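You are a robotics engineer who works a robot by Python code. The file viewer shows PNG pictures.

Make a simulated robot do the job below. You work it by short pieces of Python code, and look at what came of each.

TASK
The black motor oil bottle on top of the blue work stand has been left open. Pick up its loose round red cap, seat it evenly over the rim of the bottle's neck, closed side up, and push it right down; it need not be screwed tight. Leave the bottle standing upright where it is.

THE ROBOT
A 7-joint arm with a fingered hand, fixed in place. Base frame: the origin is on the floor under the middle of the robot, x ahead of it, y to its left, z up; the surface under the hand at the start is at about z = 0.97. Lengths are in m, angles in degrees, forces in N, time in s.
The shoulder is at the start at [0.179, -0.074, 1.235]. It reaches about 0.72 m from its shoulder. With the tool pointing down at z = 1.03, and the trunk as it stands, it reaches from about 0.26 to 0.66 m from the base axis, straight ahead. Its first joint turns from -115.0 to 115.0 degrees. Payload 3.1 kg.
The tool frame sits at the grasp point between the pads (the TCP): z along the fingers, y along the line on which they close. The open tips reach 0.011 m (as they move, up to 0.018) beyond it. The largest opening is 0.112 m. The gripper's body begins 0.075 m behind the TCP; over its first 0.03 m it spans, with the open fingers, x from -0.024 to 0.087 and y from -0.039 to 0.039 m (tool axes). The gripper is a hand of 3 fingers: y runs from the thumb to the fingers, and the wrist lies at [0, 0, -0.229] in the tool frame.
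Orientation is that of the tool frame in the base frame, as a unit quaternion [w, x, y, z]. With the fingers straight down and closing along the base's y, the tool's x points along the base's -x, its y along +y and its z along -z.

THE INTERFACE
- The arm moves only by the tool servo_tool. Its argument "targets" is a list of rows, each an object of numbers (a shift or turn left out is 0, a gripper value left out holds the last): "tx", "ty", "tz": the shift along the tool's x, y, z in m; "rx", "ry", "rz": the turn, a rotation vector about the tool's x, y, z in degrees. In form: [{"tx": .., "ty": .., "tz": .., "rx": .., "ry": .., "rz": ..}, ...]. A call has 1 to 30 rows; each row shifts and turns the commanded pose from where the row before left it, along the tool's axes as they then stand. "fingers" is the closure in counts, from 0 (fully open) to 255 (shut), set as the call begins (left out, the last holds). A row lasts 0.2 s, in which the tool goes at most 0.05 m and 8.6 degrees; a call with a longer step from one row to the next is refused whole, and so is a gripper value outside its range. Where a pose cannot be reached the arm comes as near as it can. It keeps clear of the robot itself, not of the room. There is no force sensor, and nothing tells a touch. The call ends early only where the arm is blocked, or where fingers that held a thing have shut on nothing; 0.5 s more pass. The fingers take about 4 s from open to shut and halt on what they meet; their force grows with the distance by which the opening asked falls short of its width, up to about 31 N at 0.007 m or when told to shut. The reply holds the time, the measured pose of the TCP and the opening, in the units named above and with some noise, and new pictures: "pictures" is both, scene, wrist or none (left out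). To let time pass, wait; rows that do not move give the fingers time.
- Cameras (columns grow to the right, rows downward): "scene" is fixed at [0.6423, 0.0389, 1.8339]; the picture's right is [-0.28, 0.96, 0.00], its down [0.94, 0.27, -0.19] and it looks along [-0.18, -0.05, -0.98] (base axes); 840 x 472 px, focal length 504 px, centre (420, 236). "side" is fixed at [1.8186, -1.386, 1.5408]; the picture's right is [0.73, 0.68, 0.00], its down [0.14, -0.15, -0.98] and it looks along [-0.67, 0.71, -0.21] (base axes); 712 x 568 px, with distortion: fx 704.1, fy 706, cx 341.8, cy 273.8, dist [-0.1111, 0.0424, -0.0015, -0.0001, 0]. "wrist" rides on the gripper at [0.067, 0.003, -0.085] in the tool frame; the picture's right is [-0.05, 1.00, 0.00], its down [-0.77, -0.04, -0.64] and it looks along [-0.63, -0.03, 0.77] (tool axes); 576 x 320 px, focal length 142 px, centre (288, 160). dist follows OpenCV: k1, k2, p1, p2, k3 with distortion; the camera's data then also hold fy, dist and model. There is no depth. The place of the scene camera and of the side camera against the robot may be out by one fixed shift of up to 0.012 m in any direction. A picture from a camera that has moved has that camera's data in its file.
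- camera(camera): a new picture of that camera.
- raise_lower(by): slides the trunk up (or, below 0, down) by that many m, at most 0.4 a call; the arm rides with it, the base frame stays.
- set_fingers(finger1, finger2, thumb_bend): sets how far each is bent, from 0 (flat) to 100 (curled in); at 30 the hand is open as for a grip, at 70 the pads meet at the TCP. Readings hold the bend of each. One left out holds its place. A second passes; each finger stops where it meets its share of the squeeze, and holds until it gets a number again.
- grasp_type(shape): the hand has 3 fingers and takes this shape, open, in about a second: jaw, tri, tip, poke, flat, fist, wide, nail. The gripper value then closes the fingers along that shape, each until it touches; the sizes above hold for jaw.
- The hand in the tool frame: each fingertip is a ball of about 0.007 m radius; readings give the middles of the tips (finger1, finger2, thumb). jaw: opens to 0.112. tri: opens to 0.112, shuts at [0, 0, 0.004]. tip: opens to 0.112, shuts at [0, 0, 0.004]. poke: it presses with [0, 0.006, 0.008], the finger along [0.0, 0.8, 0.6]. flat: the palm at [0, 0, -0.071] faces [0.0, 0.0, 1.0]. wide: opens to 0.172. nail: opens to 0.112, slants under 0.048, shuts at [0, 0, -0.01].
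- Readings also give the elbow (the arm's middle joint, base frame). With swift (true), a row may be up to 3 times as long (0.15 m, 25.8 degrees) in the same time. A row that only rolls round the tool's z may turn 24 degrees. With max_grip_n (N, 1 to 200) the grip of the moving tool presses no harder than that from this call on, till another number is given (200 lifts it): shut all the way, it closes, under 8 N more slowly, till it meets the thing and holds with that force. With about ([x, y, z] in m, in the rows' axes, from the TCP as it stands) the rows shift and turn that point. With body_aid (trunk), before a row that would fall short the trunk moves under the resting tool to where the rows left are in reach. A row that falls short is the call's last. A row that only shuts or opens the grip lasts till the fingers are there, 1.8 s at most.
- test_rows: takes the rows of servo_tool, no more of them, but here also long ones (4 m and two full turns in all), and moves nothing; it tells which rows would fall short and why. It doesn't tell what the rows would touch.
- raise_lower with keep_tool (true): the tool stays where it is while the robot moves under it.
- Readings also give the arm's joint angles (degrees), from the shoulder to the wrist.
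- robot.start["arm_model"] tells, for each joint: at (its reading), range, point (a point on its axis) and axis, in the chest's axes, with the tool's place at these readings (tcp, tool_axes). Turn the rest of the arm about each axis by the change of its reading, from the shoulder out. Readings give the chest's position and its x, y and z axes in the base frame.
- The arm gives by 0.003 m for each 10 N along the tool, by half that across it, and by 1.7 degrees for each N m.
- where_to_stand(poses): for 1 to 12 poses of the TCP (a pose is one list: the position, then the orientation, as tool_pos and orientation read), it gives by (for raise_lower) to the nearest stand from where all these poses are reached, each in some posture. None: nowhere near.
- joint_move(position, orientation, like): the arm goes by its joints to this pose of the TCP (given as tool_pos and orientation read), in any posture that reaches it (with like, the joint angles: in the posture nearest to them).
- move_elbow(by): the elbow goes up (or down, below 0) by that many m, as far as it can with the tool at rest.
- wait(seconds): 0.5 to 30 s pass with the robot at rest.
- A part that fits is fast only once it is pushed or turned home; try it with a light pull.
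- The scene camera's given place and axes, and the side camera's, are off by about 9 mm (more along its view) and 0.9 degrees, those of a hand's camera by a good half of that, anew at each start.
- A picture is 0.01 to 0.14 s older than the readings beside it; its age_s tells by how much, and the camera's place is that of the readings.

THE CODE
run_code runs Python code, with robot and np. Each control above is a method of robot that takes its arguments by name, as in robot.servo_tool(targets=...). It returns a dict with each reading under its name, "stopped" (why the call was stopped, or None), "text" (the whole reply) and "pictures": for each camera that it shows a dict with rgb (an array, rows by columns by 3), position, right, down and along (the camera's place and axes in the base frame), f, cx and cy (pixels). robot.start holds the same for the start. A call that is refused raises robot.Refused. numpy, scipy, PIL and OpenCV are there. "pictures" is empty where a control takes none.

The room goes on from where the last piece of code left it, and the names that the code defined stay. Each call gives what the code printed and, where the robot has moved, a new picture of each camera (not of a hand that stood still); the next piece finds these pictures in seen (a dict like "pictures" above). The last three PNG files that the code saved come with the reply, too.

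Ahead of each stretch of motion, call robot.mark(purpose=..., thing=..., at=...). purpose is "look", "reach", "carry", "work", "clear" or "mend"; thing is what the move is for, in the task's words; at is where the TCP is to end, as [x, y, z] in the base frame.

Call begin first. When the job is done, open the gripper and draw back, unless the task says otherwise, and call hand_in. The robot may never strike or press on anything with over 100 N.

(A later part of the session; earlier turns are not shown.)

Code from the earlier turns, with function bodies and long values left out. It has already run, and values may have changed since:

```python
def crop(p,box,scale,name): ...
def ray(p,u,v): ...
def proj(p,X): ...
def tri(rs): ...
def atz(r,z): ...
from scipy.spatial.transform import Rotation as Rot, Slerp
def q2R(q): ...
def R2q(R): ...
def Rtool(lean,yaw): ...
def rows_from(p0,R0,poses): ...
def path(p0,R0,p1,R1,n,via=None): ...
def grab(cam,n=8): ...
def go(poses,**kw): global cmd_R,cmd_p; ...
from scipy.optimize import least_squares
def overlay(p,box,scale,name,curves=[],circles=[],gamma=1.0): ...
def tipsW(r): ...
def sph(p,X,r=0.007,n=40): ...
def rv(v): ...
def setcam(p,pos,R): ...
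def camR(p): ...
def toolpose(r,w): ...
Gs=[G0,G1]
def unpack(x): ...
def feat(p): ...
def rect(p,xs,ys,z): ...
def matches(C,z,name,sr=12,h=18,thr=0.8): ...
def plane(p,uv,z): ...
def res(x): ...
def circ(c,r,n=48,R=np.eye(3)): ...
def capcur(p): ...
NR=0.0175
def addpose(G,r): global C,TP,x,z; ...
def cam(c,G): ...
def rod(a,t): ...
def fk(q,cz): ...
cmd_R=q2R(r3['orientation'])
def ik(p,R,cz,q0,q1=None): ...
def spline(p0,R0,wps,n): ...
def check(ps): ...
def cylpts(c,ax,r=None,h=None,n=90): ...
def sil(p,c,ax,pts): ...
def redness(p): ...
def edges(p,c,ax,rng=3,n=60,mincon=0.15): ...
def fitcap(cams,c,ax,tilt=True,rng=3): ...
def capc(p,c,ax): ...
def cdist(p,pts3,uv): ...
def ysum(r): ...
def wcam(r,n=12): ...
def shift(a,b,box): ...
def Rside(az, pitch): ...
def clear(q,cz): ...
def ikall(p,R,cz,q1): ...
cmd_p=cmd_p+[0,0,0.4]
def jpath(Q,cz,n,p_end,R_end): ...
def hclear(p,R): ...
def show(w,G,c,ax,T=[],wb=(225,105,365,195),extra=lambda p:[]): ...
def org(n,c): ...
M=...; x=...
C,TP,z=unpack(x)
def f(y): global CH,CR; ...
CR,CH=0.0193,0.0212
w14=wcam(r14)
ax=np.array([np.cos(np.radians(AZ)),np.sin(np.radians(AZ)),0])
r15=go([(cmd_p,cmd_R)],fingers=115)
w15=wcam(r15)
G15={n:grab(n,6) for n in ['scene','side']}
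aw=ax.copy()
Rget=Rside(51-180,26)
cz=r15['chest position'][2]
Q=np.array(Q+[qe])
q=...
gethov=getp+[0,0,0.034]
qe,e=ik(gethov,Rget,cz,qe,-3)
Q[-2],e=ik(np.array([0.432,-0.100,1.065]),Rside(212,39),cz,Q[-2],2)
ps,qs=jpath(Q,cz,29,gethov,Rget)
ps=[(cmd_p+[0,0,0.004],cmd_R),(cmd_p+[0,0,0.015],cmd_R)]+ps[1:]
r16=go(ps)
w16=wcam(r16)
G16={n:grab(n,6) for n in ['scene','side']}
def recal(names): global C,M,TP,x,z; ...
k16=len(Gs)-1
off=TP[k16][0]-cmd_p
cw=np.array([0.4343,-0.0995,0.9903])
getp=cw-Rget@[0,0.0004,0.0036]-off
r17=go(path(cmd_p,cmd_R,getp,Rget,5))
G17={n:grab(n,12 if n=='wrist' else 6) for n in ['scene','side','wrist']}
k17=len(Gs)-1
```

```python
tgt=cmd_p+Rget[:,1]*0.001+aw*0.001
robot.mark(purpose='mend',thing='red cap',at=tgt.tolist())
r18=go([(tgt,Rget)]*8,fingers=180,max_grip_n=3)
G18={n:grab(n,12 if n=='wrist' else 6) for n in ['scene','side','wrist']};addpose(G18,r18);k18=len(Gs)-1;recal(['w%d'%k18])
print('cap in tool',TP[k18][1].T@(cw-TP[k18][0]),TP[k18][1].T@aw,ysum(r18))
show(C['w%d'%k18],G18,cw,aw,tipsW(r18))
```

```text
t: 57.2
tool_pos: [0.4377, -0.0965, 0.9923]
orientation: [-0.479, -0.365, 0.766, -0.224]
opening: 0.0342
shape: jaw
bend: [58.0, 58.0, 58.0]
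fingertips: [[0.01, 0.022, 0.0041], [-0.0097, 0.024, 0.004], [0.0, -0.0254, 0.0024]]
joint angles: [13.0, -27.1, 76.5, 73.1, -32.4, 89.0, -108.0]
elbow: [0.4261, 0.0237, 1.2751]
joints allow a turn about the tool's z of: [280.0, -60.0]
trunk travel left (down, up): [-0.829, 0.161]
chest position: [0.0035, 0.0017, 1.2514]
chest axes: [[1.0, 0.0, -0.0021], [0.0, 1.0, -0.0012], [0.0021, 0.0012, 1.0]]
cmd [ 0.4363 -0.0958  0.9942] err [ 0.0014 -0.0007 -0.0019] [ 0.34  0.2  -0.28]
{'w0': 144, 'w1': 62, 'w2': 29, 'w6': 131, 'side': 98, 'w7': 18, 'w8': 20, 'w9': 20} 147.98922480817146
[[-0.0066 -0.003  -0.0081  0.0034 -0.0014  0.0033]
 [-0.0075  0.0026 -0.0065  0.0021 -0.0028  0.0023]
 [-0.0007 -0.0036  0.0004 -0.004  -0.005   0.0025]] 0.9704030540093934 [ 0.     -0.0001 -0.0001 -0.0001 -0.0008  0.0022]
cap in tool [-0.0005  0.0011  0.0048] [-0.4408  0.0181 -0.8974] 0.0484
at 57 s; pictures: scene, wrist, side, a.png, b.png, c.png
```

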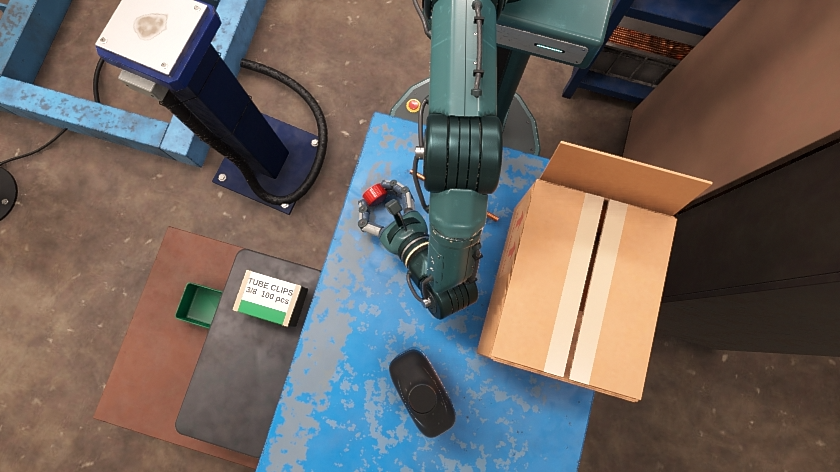

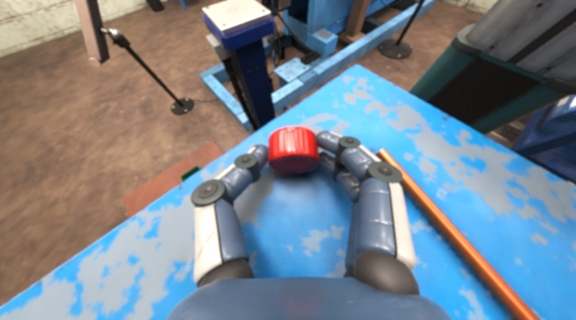

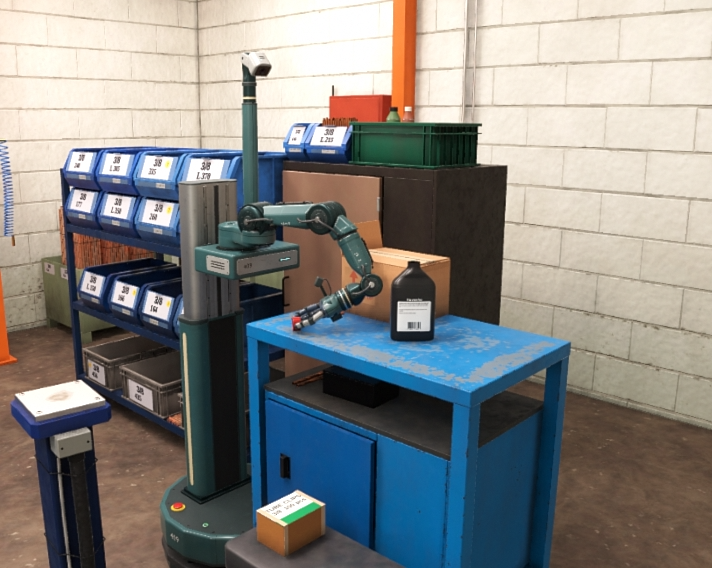

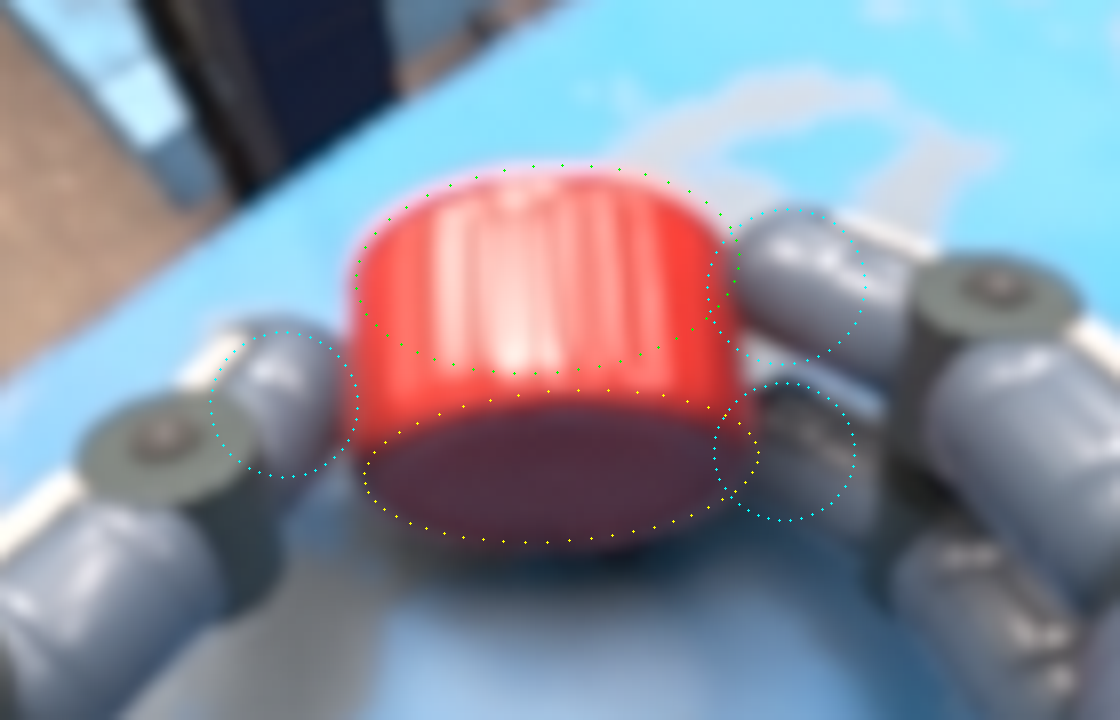

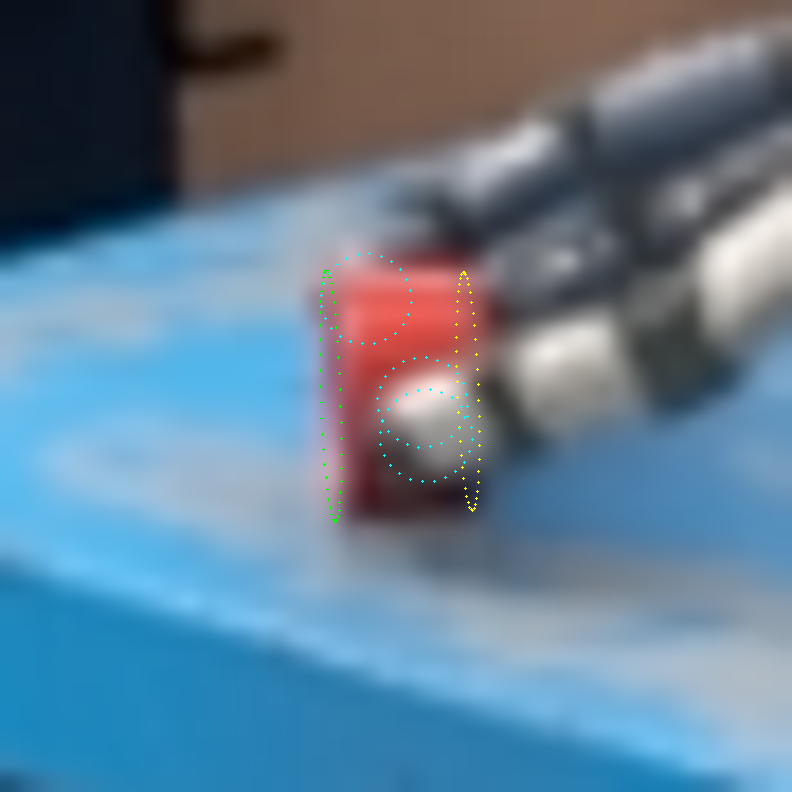

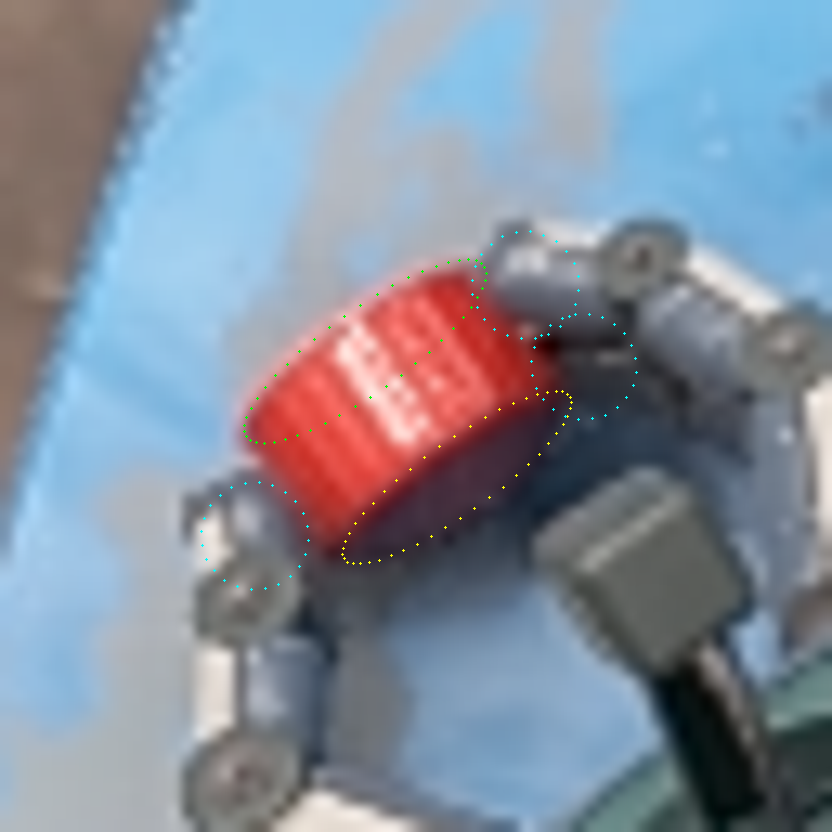

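```python
tgt=cmd_p+[0.004,0.002,0.012]
robot.mark(purpose='carry',thing='red cap',at=[0.711,0.063,1.206])
r19=go(path(cmd_p,cmd_R,tgt,Rget,4,via=[cmd_p+[0,0,0.007]]))
w19=wcam(r19);G19={n:grab(n,6) for n in ['scene','side']}
print(shift(G18['wrist'],w19,(270,130,318,172)))
cT=np.array([-0.0005,0.0002,0.0044]);aT=np.array([-0.4408,0.018,-0.8974])
show(w19,G19,w19['tp']+w19['tR']@cT,w19['tR']@aT)
Rput=Rtool(26,5);hov=np.array([0.711,0.063,1.206])
sl=Slerp([0,1],Rot.from_matrix([Rget,Rput]))
ps=spline(cmd_p,cmd_R,[([0.475,-0.075,1.06],sl(.36).as_matrix()),([0.555,-0.028,1.16],sl(.70).as_matrix()),([0.655,0.030,1.222],sl(.94).as_matrix()),(hov,Rput)],24)
q=np.array(r19['joint angles'])
for p,R in ps:
    q,e=ik(p,R,cz,q);print(p.round(3),q.round(0),round(e,3),clear(q,cz),hclear(p,R))
check(ps)
```

```text
t: 58.4
tool_pos: [0.4427, -0.0942, 1.0047]
orientation: [-0.479, -0.366, 0.766, -0.225]
opening: 0.034
shape: jaw
bend: [58.0, 58.0, 58.0]
fingertips: [[0.0096, 0.0231, 0.0045], [-0.0097, 0.024, 0.004], [0.0, -0.0254, 0.0024]]
joint angles: [12.7, -27.0, 74.7, 73.3, -32.2, 90.4, -108.7]
elbow: [0.4261, 0.0258, 1.2837]
joints allow a turn about the tool's z of: [280.0, -60.0]
trunk travel left (down, up): [-0.829, 0.161]
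chest position: [0.0036, 0.0017, 1.2514]
chest axes: [[1.0, 0.0, -0.0021], [0.0, 1.0, -0.0011], [0.0021, 0.0011, 1.0]]
cmd [ 0.4403 -0.0938  1.0062] err [ 0.0024 -0.0004 -0.0015] [ 0.31  0.19 -0.13]
[ 0.08 -0.54  0.99]
[ 0.441 -0.093  1.008] [  13.  -27.   74.   74.  -32.   90. -108.] 0.0 ('box', 0.023) ('stand', 0.013)
[ 0.444 -0.092  1.012] [  14.  -28.   71.   76.  -31.   88. -107.] 0.0 ('box', 0.027) ('stand', 0.016)
[ 0.447 -0.09   1.018] [  16.  -29.   67.   79.  -29.   85. -106.] 0.0 ('box', 0.034) ('stand', 0.022)
[ 0.451 -0.088  1.024] [  17.  -30.   63.   81.  -28.   82. -104.] 0.0 ('bottle', 0.041) ('stand', 0.028)
[ 0.456 -0.086  1.031] [  19.  -31.   59.   84.  -26.   80. -103.] 0.0 ('bottle', 0.043) ('stand', 0.035)
[ 0.46  -0.083  1.038] [  20.  -32.   55.   86.  -24.   78. -102.] 0.0 ('bottle', 0.048) ('stand', 0.042)
[ 0.466 -0.08   1.046] [  21.  -33.   52.   88.  -23.   75. -101.] 0.0 ('bottle', 0.057) ('stand', 0.05)
[ 0.472 -0.077  1.055] [  22.  -34.   48.   89.  -21.   73. -101.] 0.0 ('chest', 0.066) ('stand', 0.059)
[ 0.479 -0.073  1.065] [  23.  -34.   44.   90.  -20.   72. -100.] 0.0 ('chest', 0.065) ('stand', 0.07)
[ 0.487 -0.068  1.077] [ 24. -35.  41.  91. -18.  70. -99.] 0.0 ('chest', 0.065) ('stand', 0.082)
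[ 0.496 -0.063  1.089] [ 25. -35.  38.  91. -16.  69. -99.] 0.0 ('chest', 0.065) ('stand', 0.095)
[ 0.506 -0.057  1.103] [ 25. -35.  35.  91. -15.  68. -98.] 0.0 ('chest', 0.065) ('bottle', 0.097)
[ 0.518 -0.05   1.118] [ 25. -35.  33.  90. -13.  67. -97.] 0.0 ('chest', 0.065) ('bottle', 0.094)
[ 0.531 -0.042  1.133] [ 25. -35.  31.  88. -11.  67. -96.] 0.0 ('chest', 0.065) ('bottle', 0.09)
[ 0.546 -0.034  1.15 ] [ 25. -35.  29.  86. -10.  67. -96.] 0.0 ('chest', 0.065) ('bottle', 0.091)
[ 0.562 -0.024  1.167] [ 24. -34.  28.  83.  -8.  67. -94.] 0.0 ('chest', 0.065) ('bottle', 0.084)
[ 0.58  -0.014  1.185] [ 23. -33.  28.  79.  -7.  67. -93.] 0.0 ('chest', 0.065) ('bottle', 0.062)
[ 0.599 -0.002  1.201] [ 22. -31.  29.  74.  -6.  67. -92.] 0.0 ('chest', 0.066) ('bottle', 0.04)
[0.62  0.009 1.213] [ 20. -30.  30.  70.  -5.  66. -90.] 0.0 ('chest', 0.066) ('bottle', 0.028)
[0.641 0.022 1.221] [ 19. -29.  32.  66.  -4.  64. -88.] 0.0 ('chest', 0.067) ('bottle', 0.032)
[0.664 0.035 1.221] [ 17. -27.  35.  62.  -3.  62. -86.] 0.0 ('chest', 0.067) ('bottle', 0.021)
[0.687 0.049 1.216] [ 14. -25.  40.  56.  -3.  61. -84.] 0.0 ('chest', 0.068) ('bottle', 0.013)
[0.703 0.058 1.209] [ 12. -22.  44.  51.  -3.  60. -84.] 0.0 ('chest', 0.068) ('bottle', 0.006)
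[0.711 0.063 1.206] [ 10. -21.  46.  48.  -3.  60. -83.] 0.0 ('chest', 0.068) ('bottle', 0.003)
max step 0.0275 4.72
every row is in reach
fingertips at the last pose, as now bent (base frame): [[0.704, 0.085, 1.196], [0.721, 0.087, 1.206], [0.716, 0.038, 1.202]]
at 58 s; pictures: scene, wrist, side, a.png, b.png, c.png
```

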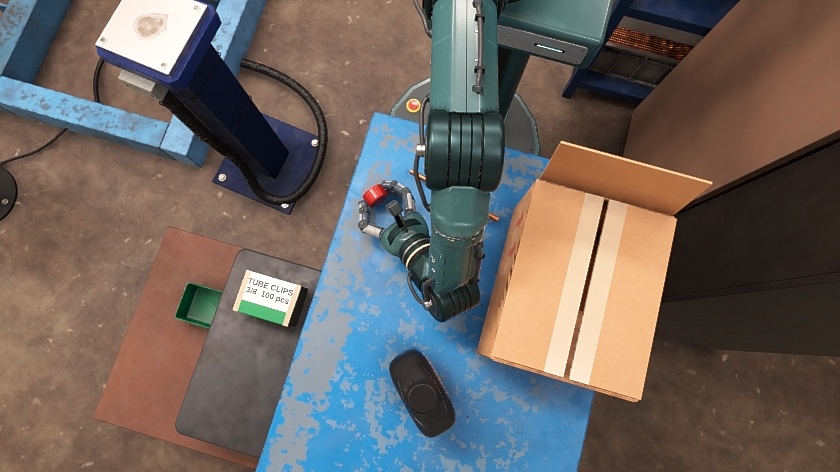

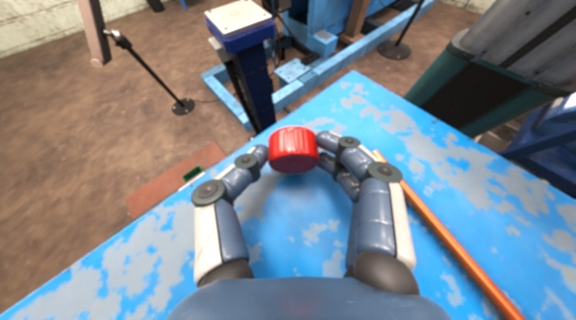

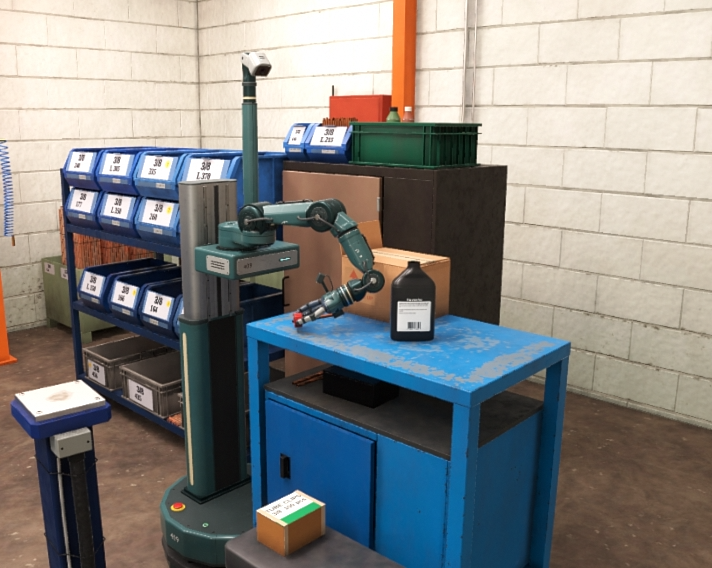

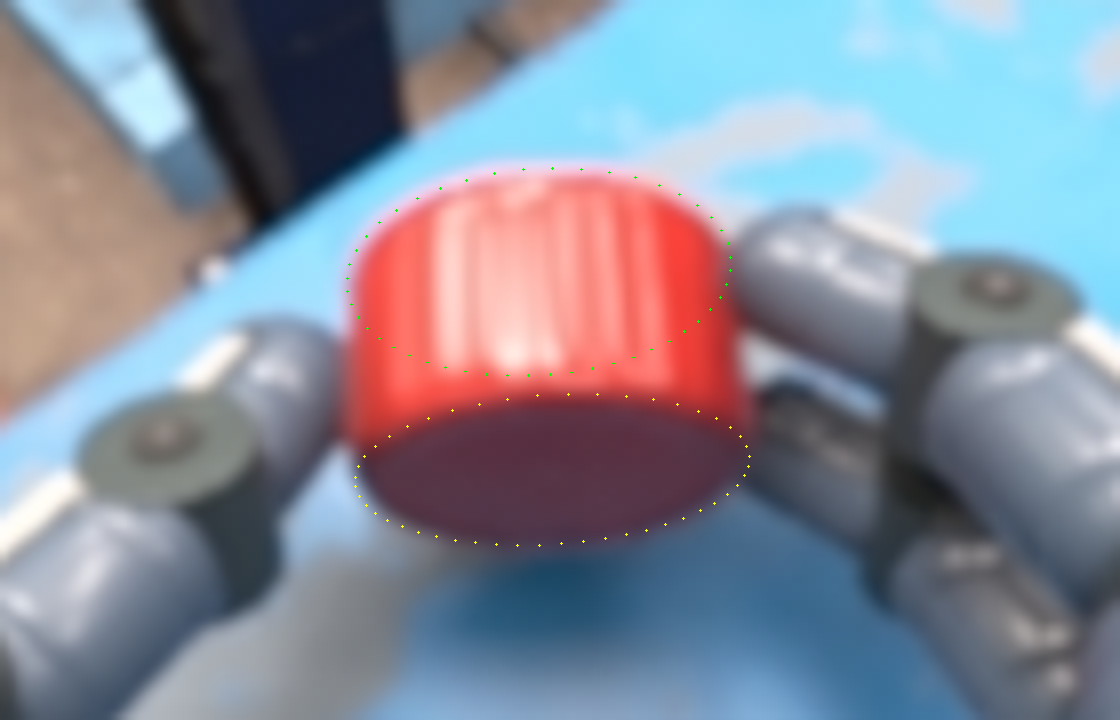

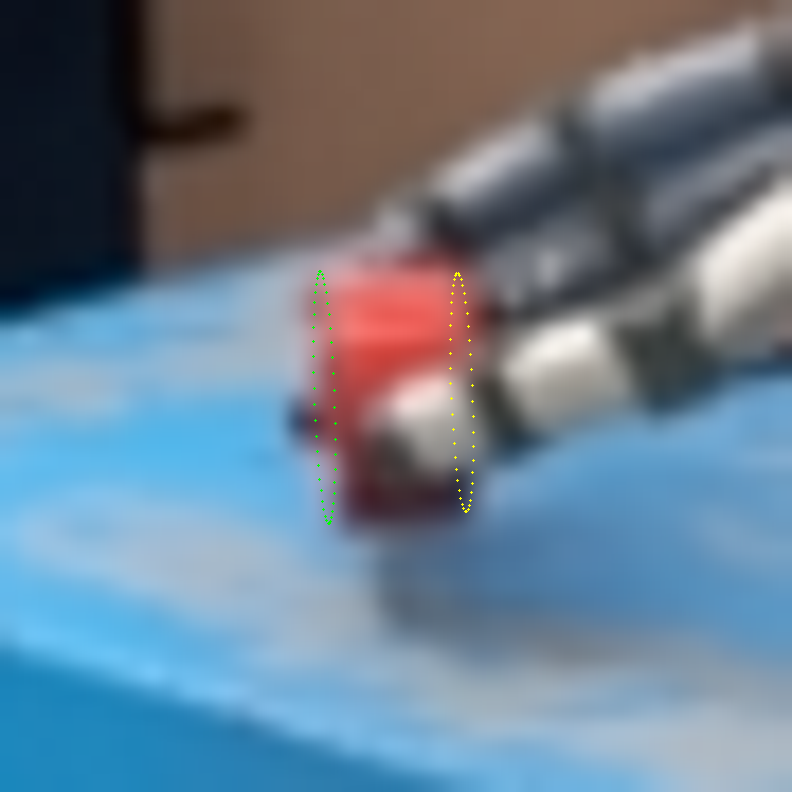

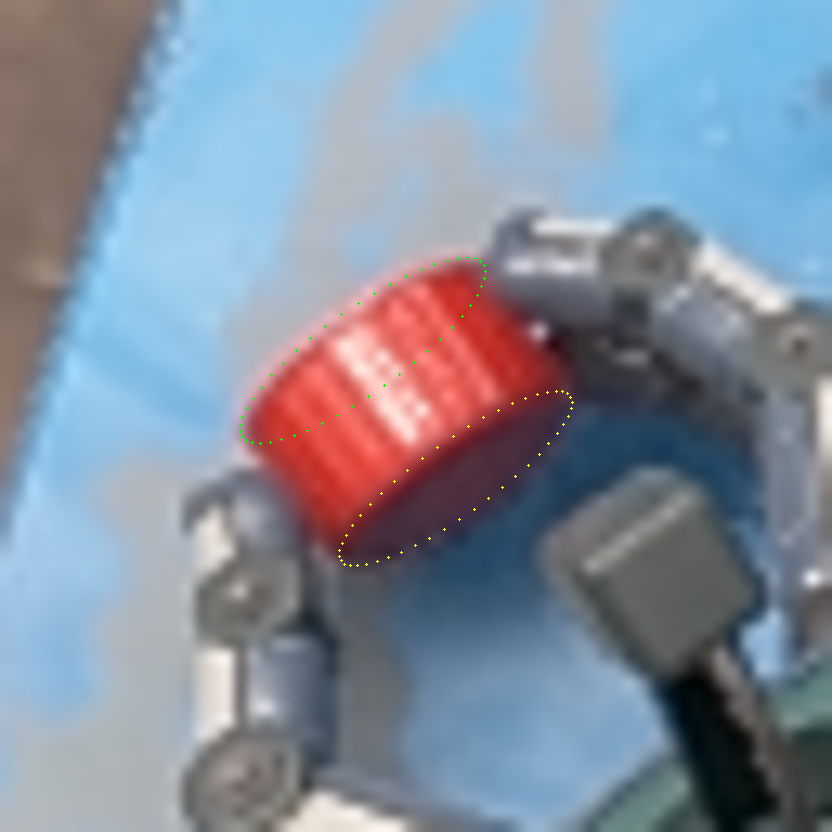

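```python
def prof(p,u0=288,u1=299): return p['avg'][120:180,u0:u1].mean(1)
w19b=wcam(r19)
for p in [G17['wrist'],G18['wrist'],w19,w19b]:
    a=prof(p,299,307);g=np.sqrt((np.gradient(a,axis=0)**2).sum(1));o=[]
    for lo,hi in [(2,12),(28,42),(48,58)]:
        i=lo+g[lo:hi].argmax();o.append(120.5+i+.5*(g[i-1]-g[i+1])/(g[i-1]-2*g[i]+g[i+1]))
    print(np.round(o,2))
for lean in [22,20,19,18,17]:
    print(lean,[robot.test_rows(targets=rows_from(cmd_p,cmd_R,[([0.56,-0.02,1.17],sl(.7).as_matrix()),([0.711,0.063,zz],Rtool(lean,5))]))['text'][:22] for zz in [1.204,1.195]])
```

```text
[127.41 155.41 173.95]
[127.28 154.65 179.35]
[127.26 153.95 172.41]
[127.26 154.02 172.39]
22 ['every row is in reach\n', 'every row is in reach\n']
20 ['every row is in reach\n', 'every row is in reach\n']
19 ['would fall short: row ', 'every row is in reach\n']
18 ['would fall short: row ', 'would fall short: row ']
17 ['would fall short: row ', 'would fall short: row ']
at 58 s; pictures: scene, wrist, side
```

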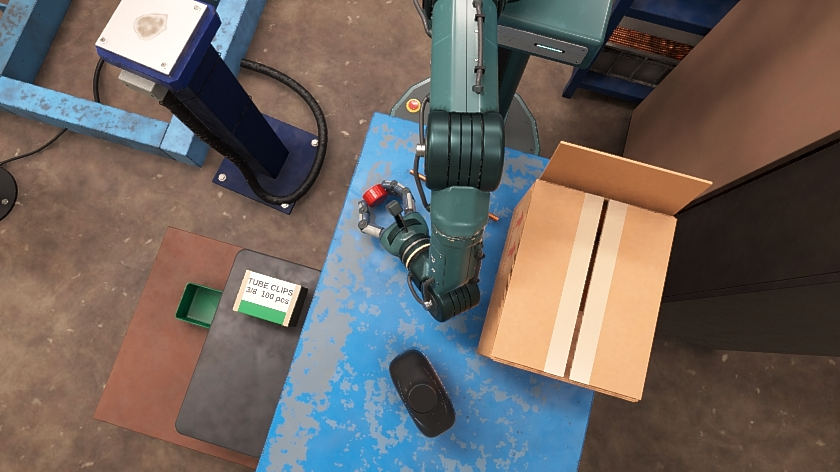

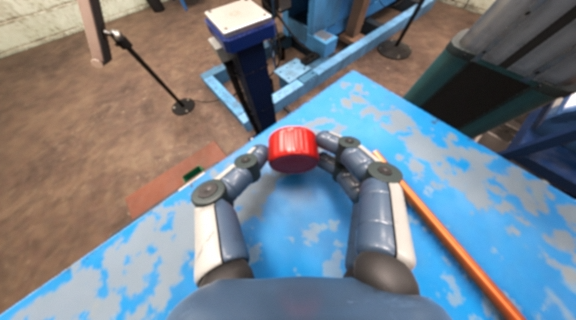

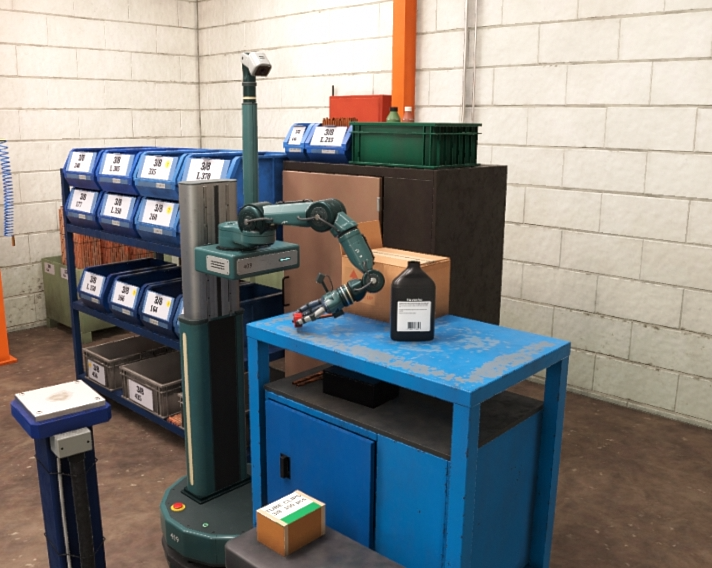

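```python
Rput=Rtool(23,5);hov=np.array([0.711,0.063,1.207])
sl=Slerp([0,1],Rot.from_matrix([Rget,Rput]))
ps=spline(cmd_p,cmd_R,[([0.475,-0.075,1.06],sl(.36).as_matrix()),([0.555,-0.028,1.16],sl(.70).as_matrix()),([0.655,0.030,1.224],sl(.94).as_matrix()),(hov,Rput)],20)
assert check(ps)
robot.mark(purpose='carry',thing='red cap',at=hov.tolist())
r20=go(ps)
G20={n:grab(n,12 if n=='wrist' else 6) for n in ['scene','side','wrist']};addpose(G20,r20);k20=len(Gs)-1
w=C['w%d'%k20];print(shift(w19,w,(272,132,316,168)))
neck=tri([ray(C['scene'],422.55,398.9),ray(C['side'],414,262.3)])[0];print(neck)
nk=lambda p:[(proj(p,circ(neck,NR)),'cyan'),(proj(p,circ(neck-[0,0,.012],NR)),'magenta')]
c=TP[k20][0]+TP[k20][1]@cT;ax=TP[k20][1]@aT;print(c,ax)
show(w,G20,c,ax,wb=(235,85,355,180),extra=nk)
```

```text
max step 0.0341 5.64
every row is in reach
fingertips at the last pose, as now bent (base frame): [[0.703, 0.085, 1.198], [0.721, 0.088, 1.206], [0.716, 0.038, 1.203]]
t: 62.8
tool_pos: [0.7125, 0.0629, 1.2062]
orientation: [0.198, -0.042, 0.979, 0.011]
opening: 0.0342
shape: jaw
bend: [58.0, 58.0, 58.0]
fingertips: [[0.0102, 0.0226, 0.004], [-0.0097, 0.024, 0.004], [0.0, -0.0254, 0.0024]]
joint angles: [6.9, -16.2, 50.2, 37.5, -1.5, 69.5, -85.3]
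elbow: [0.4, 0.0144, 1.3778]
joints allow a turn about the tool's z of: [260.0, -90.0]
trunk travel left (down, up): [-0.829, 0.161]
chest position: [0.0033, 0.0017, 1.2514]
chest axes: [[1.0, 0.0, -0.0019], [0.0, 1.0, -0.0011], [0.0019, 0.0011, 1.0]]
cmd [0.711 0.063 1.207] err [ 0.0015 -0.0001 -0.0008] [ 0.27  0.14 -0.03]
(np.int64(-6), np.int64(-5), 'edge')
[0.7123 0.0637 1.1789]
[0.715  0.0629 1.2023] [0.057  0.019  0.9982]
at 63 s; pictures: scene, wrist, side, a.png, b.png, c.png
```

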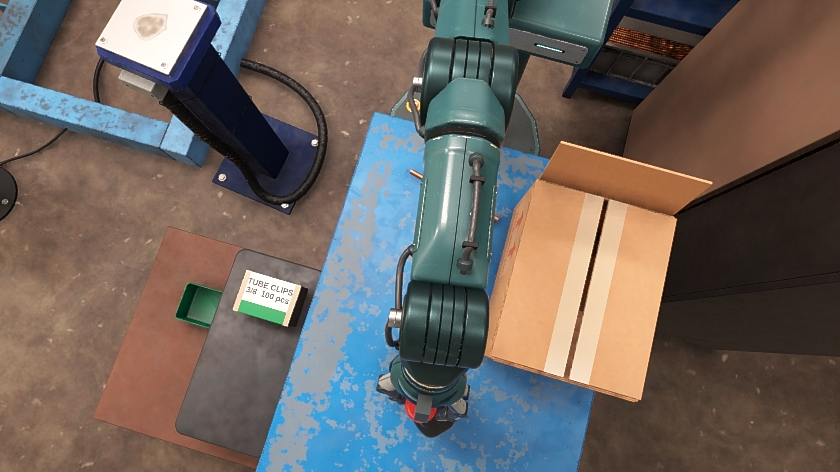

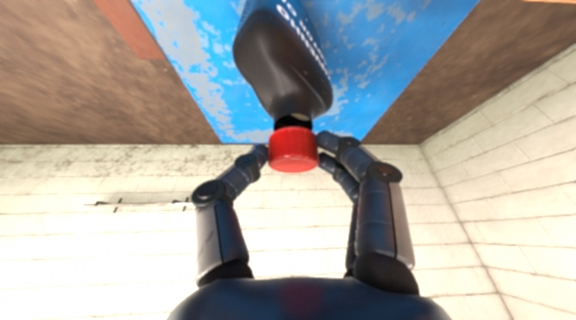

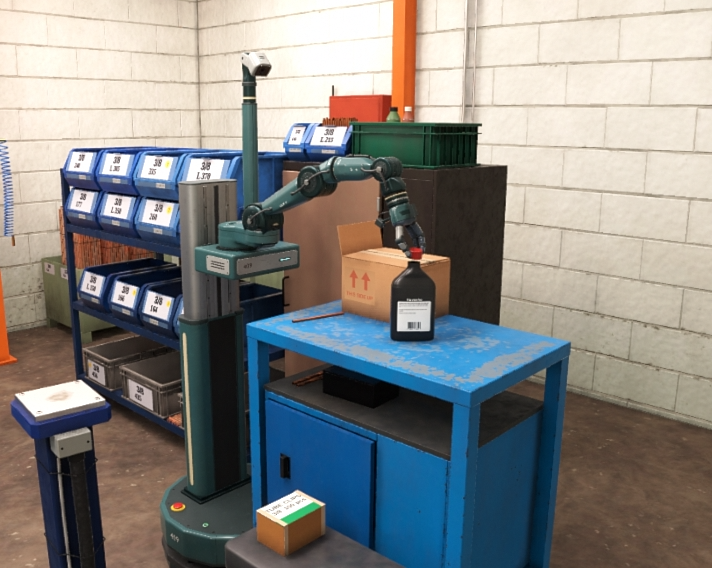

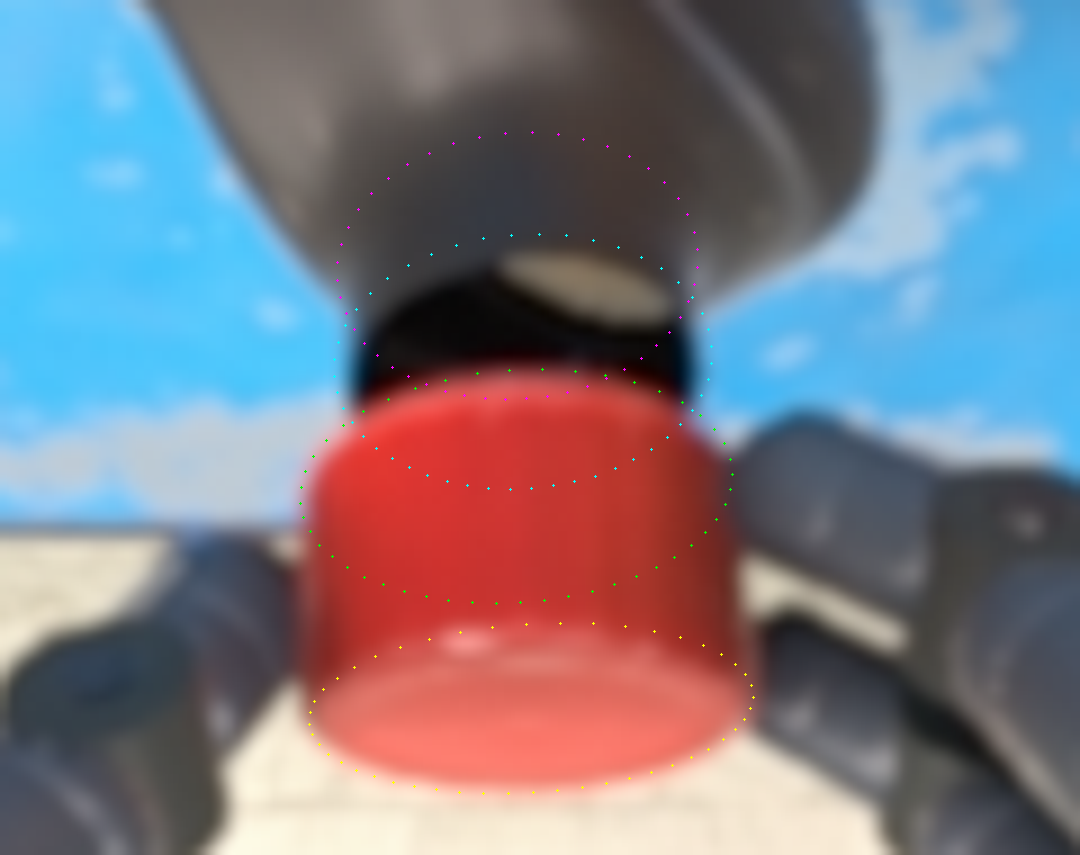

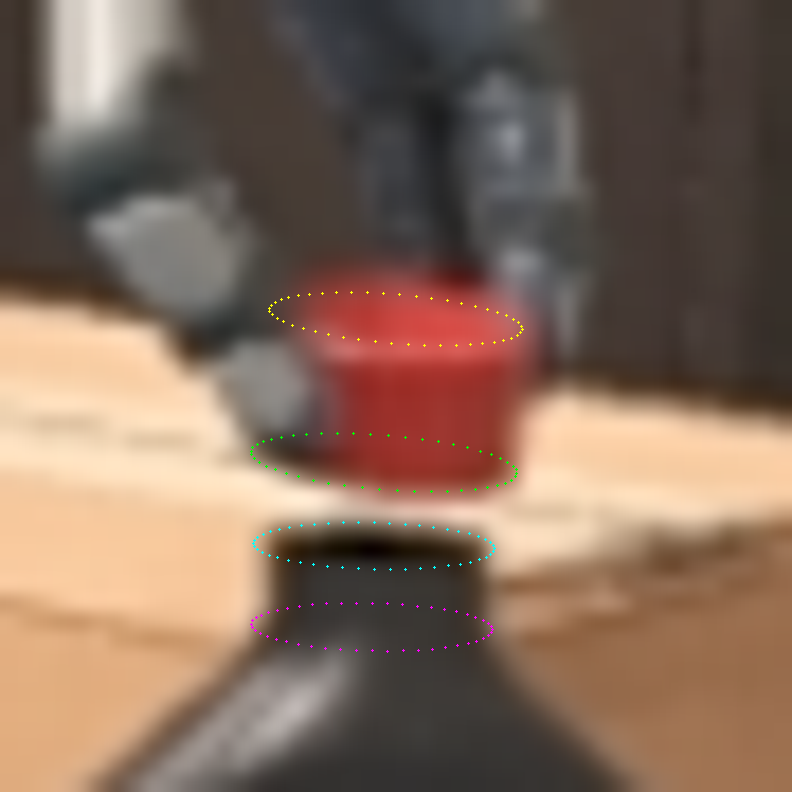

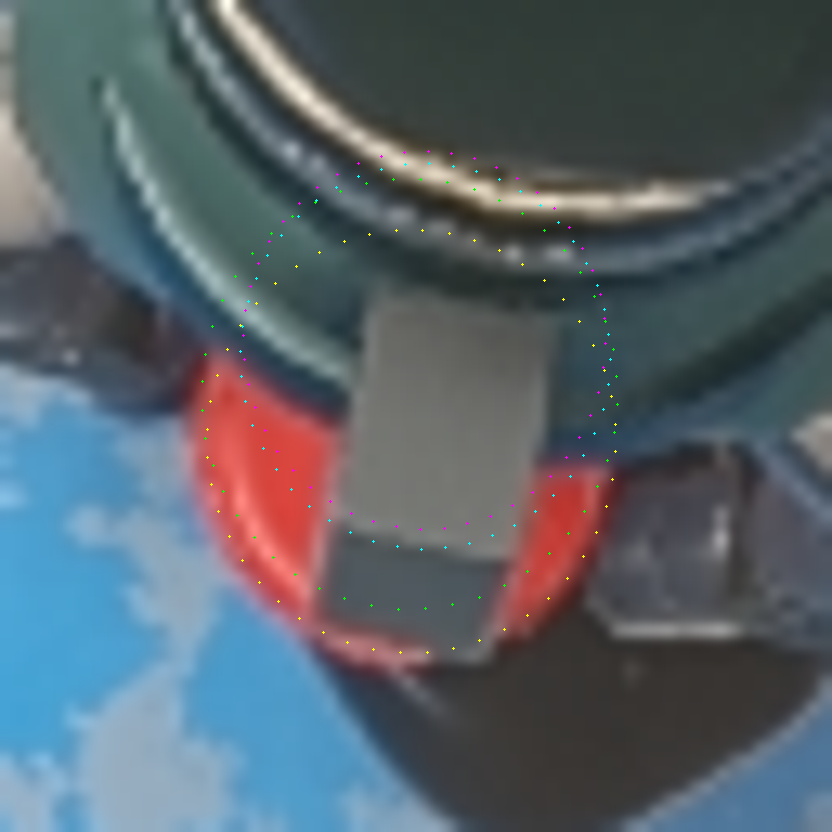

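```python
o_w=np.array([(530,368),(440,378),(360,420),(312,475),(302,600),(308,720),(350,762),(440,787),(530,792),(630,780),(715,750),(755,700),(742,580),(705,425),(630,385)])/9+[235,85]
o_sc=np.array([(192,400),(197,480),(228,565),(290,630),(345,660),(400,671),(535,625),(578,575),(608,500)])/13+org('scene',c)
o_sd=np.array([(400,283),(480,292),(530,330),(523,420),(515,480),(440,500),(370,492)])/18+org('side',c)
def fit3(w,c,ax,o_w,o_sc,o_sd):
    def f(y):
        cc=c+y[:3];a=rv(y[3:6])@ax
        return np.r_[(sil(w,cc+y[9:12],a,o_w)-y[6])/.4,(sil(C['scene'],cc,a,o_sc)-y[7])/.4,(sil(C['side'],cc,a,o_sd)-y[8])/.4,y[3:6]/.1,(y[6:9]-[.1,.3,.2])/.3,y[9:12]/.001]
    s=least_squares(f,np.zeros(12),x_scale=[.001]*3+[.03]*3+[.3]*3+[.001]*3)
    print('c',c+s.x[:3],'ax',rv(s.x[3:6])@ax,s.x[6:],s.cost,'sd',np.sqrt(np.diag(np.linalg.inv(s.jac.T@s.jac)))[:6])
    return c+s.x[:3],rv(s.x[3:6])@ax
c2,ax2=fit3(w,c,ax,o_w,o_sc,o_sd)
print('rel. to command',cmd_R.T@(c2-cmd_p),cmd_R.T@ax2,np.degrees(np.arctan2(*(-cmd_R.T@ax2)[[0,2]])))
a=prof(G20['wrist'],299,307);print(np.c_[np.arange(120,180)+.5,a].round(0)[[*range(3,12),*range(30,42),*range(48,57)]])
overlay(C['scene'],(402,379,443,420),20,'c.png',[(proj(C['scene'],circ(neck,.0172,36)),'lime')],gamma=.6)
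overlay(w,(255,115,335,180),13,'a.png',[],gamma=1)
overlay(w19,(255,115,335,180),13,'b.png',[],gamma=1)
```

```text
c [0.7157 0.0628 1.2025] ax [ 0.0367 -0.0308  0.9988] [-0.1418  0.0443  0.2087  0.0002  0.0002 -0.0008] 6.169775265698737 sd [0.0003 0.0002 0.0005 0.0177 0.0171 0.0999]
rel. to command [-0.0025 -0.0006  0.0059] [-0.4215 -0.0338 -0.9062] 24.943773135302408
[[124.   8.   7.   8.]
 [124.  12.   7.   8.]
 [126.  25.   7.   8.]
 [126.  58.  16.  15.]
 [128. 106.  32.  29.]
 [128. 153.  46.  41.]
 [130. 183.  52.  45.]
 [130. 189.  48.  41.]
 [132. 183.  42.  34.]
 [150. 163.  36.  28.]
 [152. 164.  36.  29.]
 [152. 167.  37.  29.]
 [154. 171.  39.  32.]
 [154. 177.  45.  38.]
 [156. 186.  55.  48.]
 [156. 194.  66.  59.]
 [158. 200.  76.  68.]
 [158. 207.  86.  76.]
 [160. 214.  91.  80.]
 [160. 215.  89.  77.]
 [162. 214.  85.  73.]
 [168. 250. 101.  87.]
 [170. 247. 101.  87.]
 [170. 242. 109.  94.]
 [172. 246. 141. 123.]
 [172. 252. 185. 164.]
 [174. 249. 209. 185.]
 [174. 236. 211. 186.]
 [176. 236. 218. 192.]
 [176. 241. 225. 199.]]
at 63 s; pictures: c.png, a.png, b.png
```

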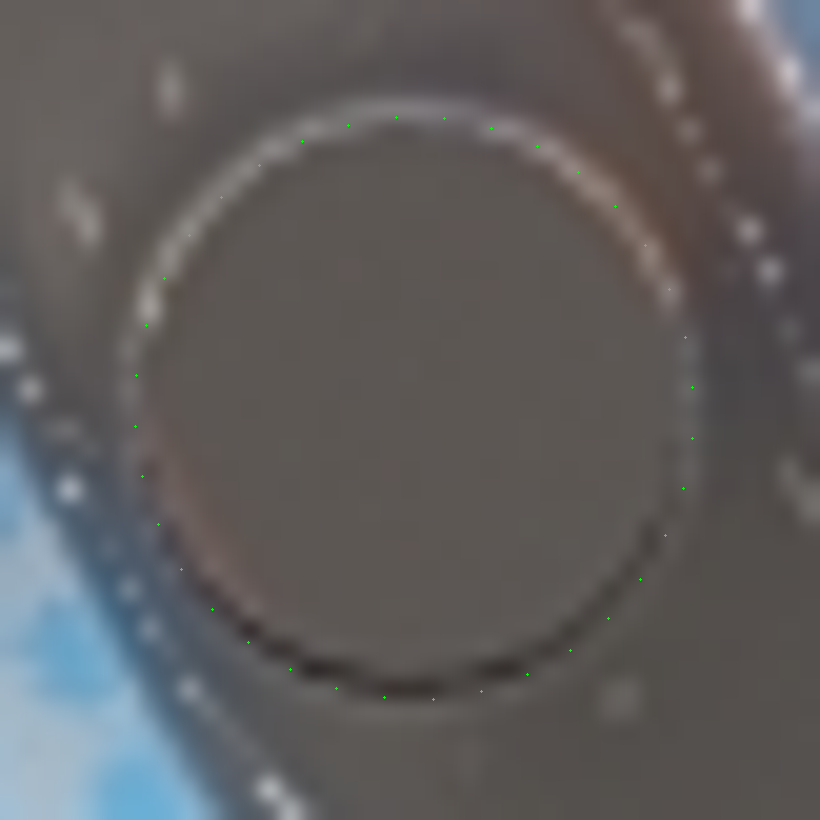

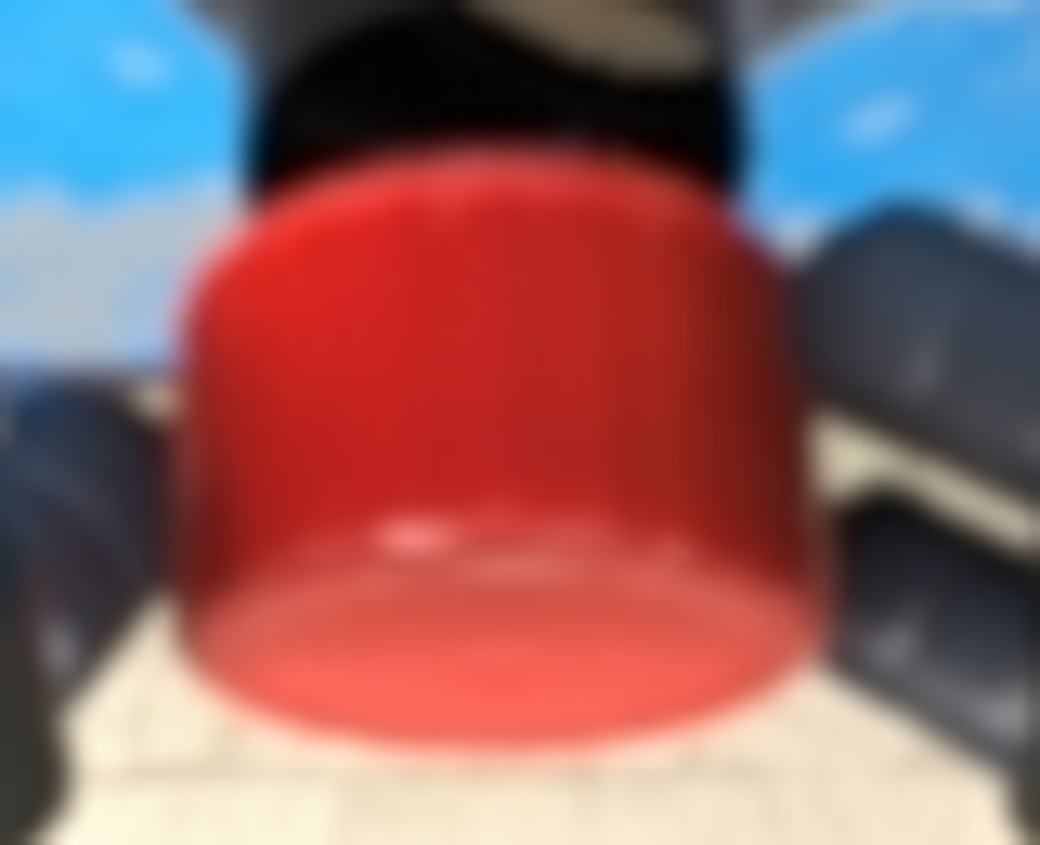

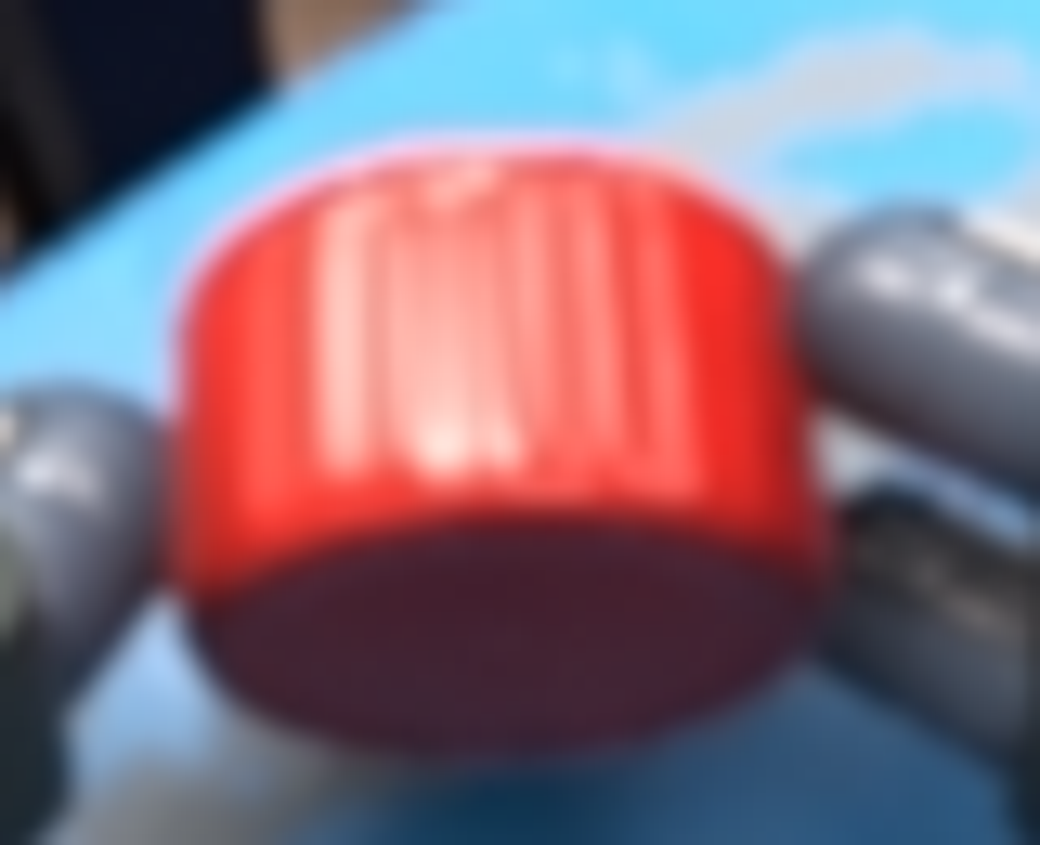

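```python
neck=np.array([0.7122,0.0637,1.179]);NR=0.0172
cC=cmd_R.T@(c2-cmd_p)
Rput2=rv(np.radians([-0.7,0,0]))@Rtool(25,5)
tgt=np.array([neck[0],neck[1],neck[2]+0.003+CH/2])-Rput2@cC;print(tgt,Rput2@cmd_R.T@ax2)
robot.mark(purpose='carry',thing='red cap',at=tgt.tolist())
r21=go(path(cmd_p,cmd_R,tgt,Rput2,4))
G21={n:grab(n,12 if n=='wrist' else 6) for n in ['scene','side','wrist']};addpose(G21,r21);k21=len(Gs)-1
w=C['w%d'%k21]
cT2=TP[k20][1].T@(c2-TP[k20][0]);print('by readings',TP[k21][0]+TP[k21][1]@cT2)
c=np.array([neck[0],neck[1],neck[2]+0.003+CH/2]);ax=np.array([0,0,1.])
show(w,G21,c,ax,wb=(235,85,355,180),extra=nk)
```

```text
[0.7074 0.0639 1.1969] [ 0.002  -0.0216  0.9997]
t: 63.8
tool_pos: [0.7082, 0.0644, 1.1967]
orientation: [0.213, -0.042, 0.976, 0.006]
opening: 0.0342
shape: jaw
bend: [58.0, 58.0, 58.0]
fingertips: [[0.0095, 0.0229, 0.0047], [-0.0097, 0.024, 0.004], [0.0, -0.0254, 0.0024]]
joint angles: [11.6, -23.0, 45.9, 48.9, -3.5, 60.6, -82.4]
elbow: [0.3891, 0.0096, 1.3911]
joints allow a turn about the tool's z of: [270.0, -90.0]
trunk travel left (down, up): [-0.829, 0.161]
chest position: [0.0039, 0.0015, 1.2513]
chest axes: [[1.0, 0.0, -0.0024], [0.0, 1.0, -0.001], [0.0024, 0.001, 1.0]]
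cmd [0.7074 0.0639 1.1969] err [ 0.0008  0.0005 -0.0002] [ 0.31  0.36 -0.15]
by readings [0.7114 0.064  1.1932]
at 64 s; pictures: scene, wrist, side, a.png, b.png, c.png
```

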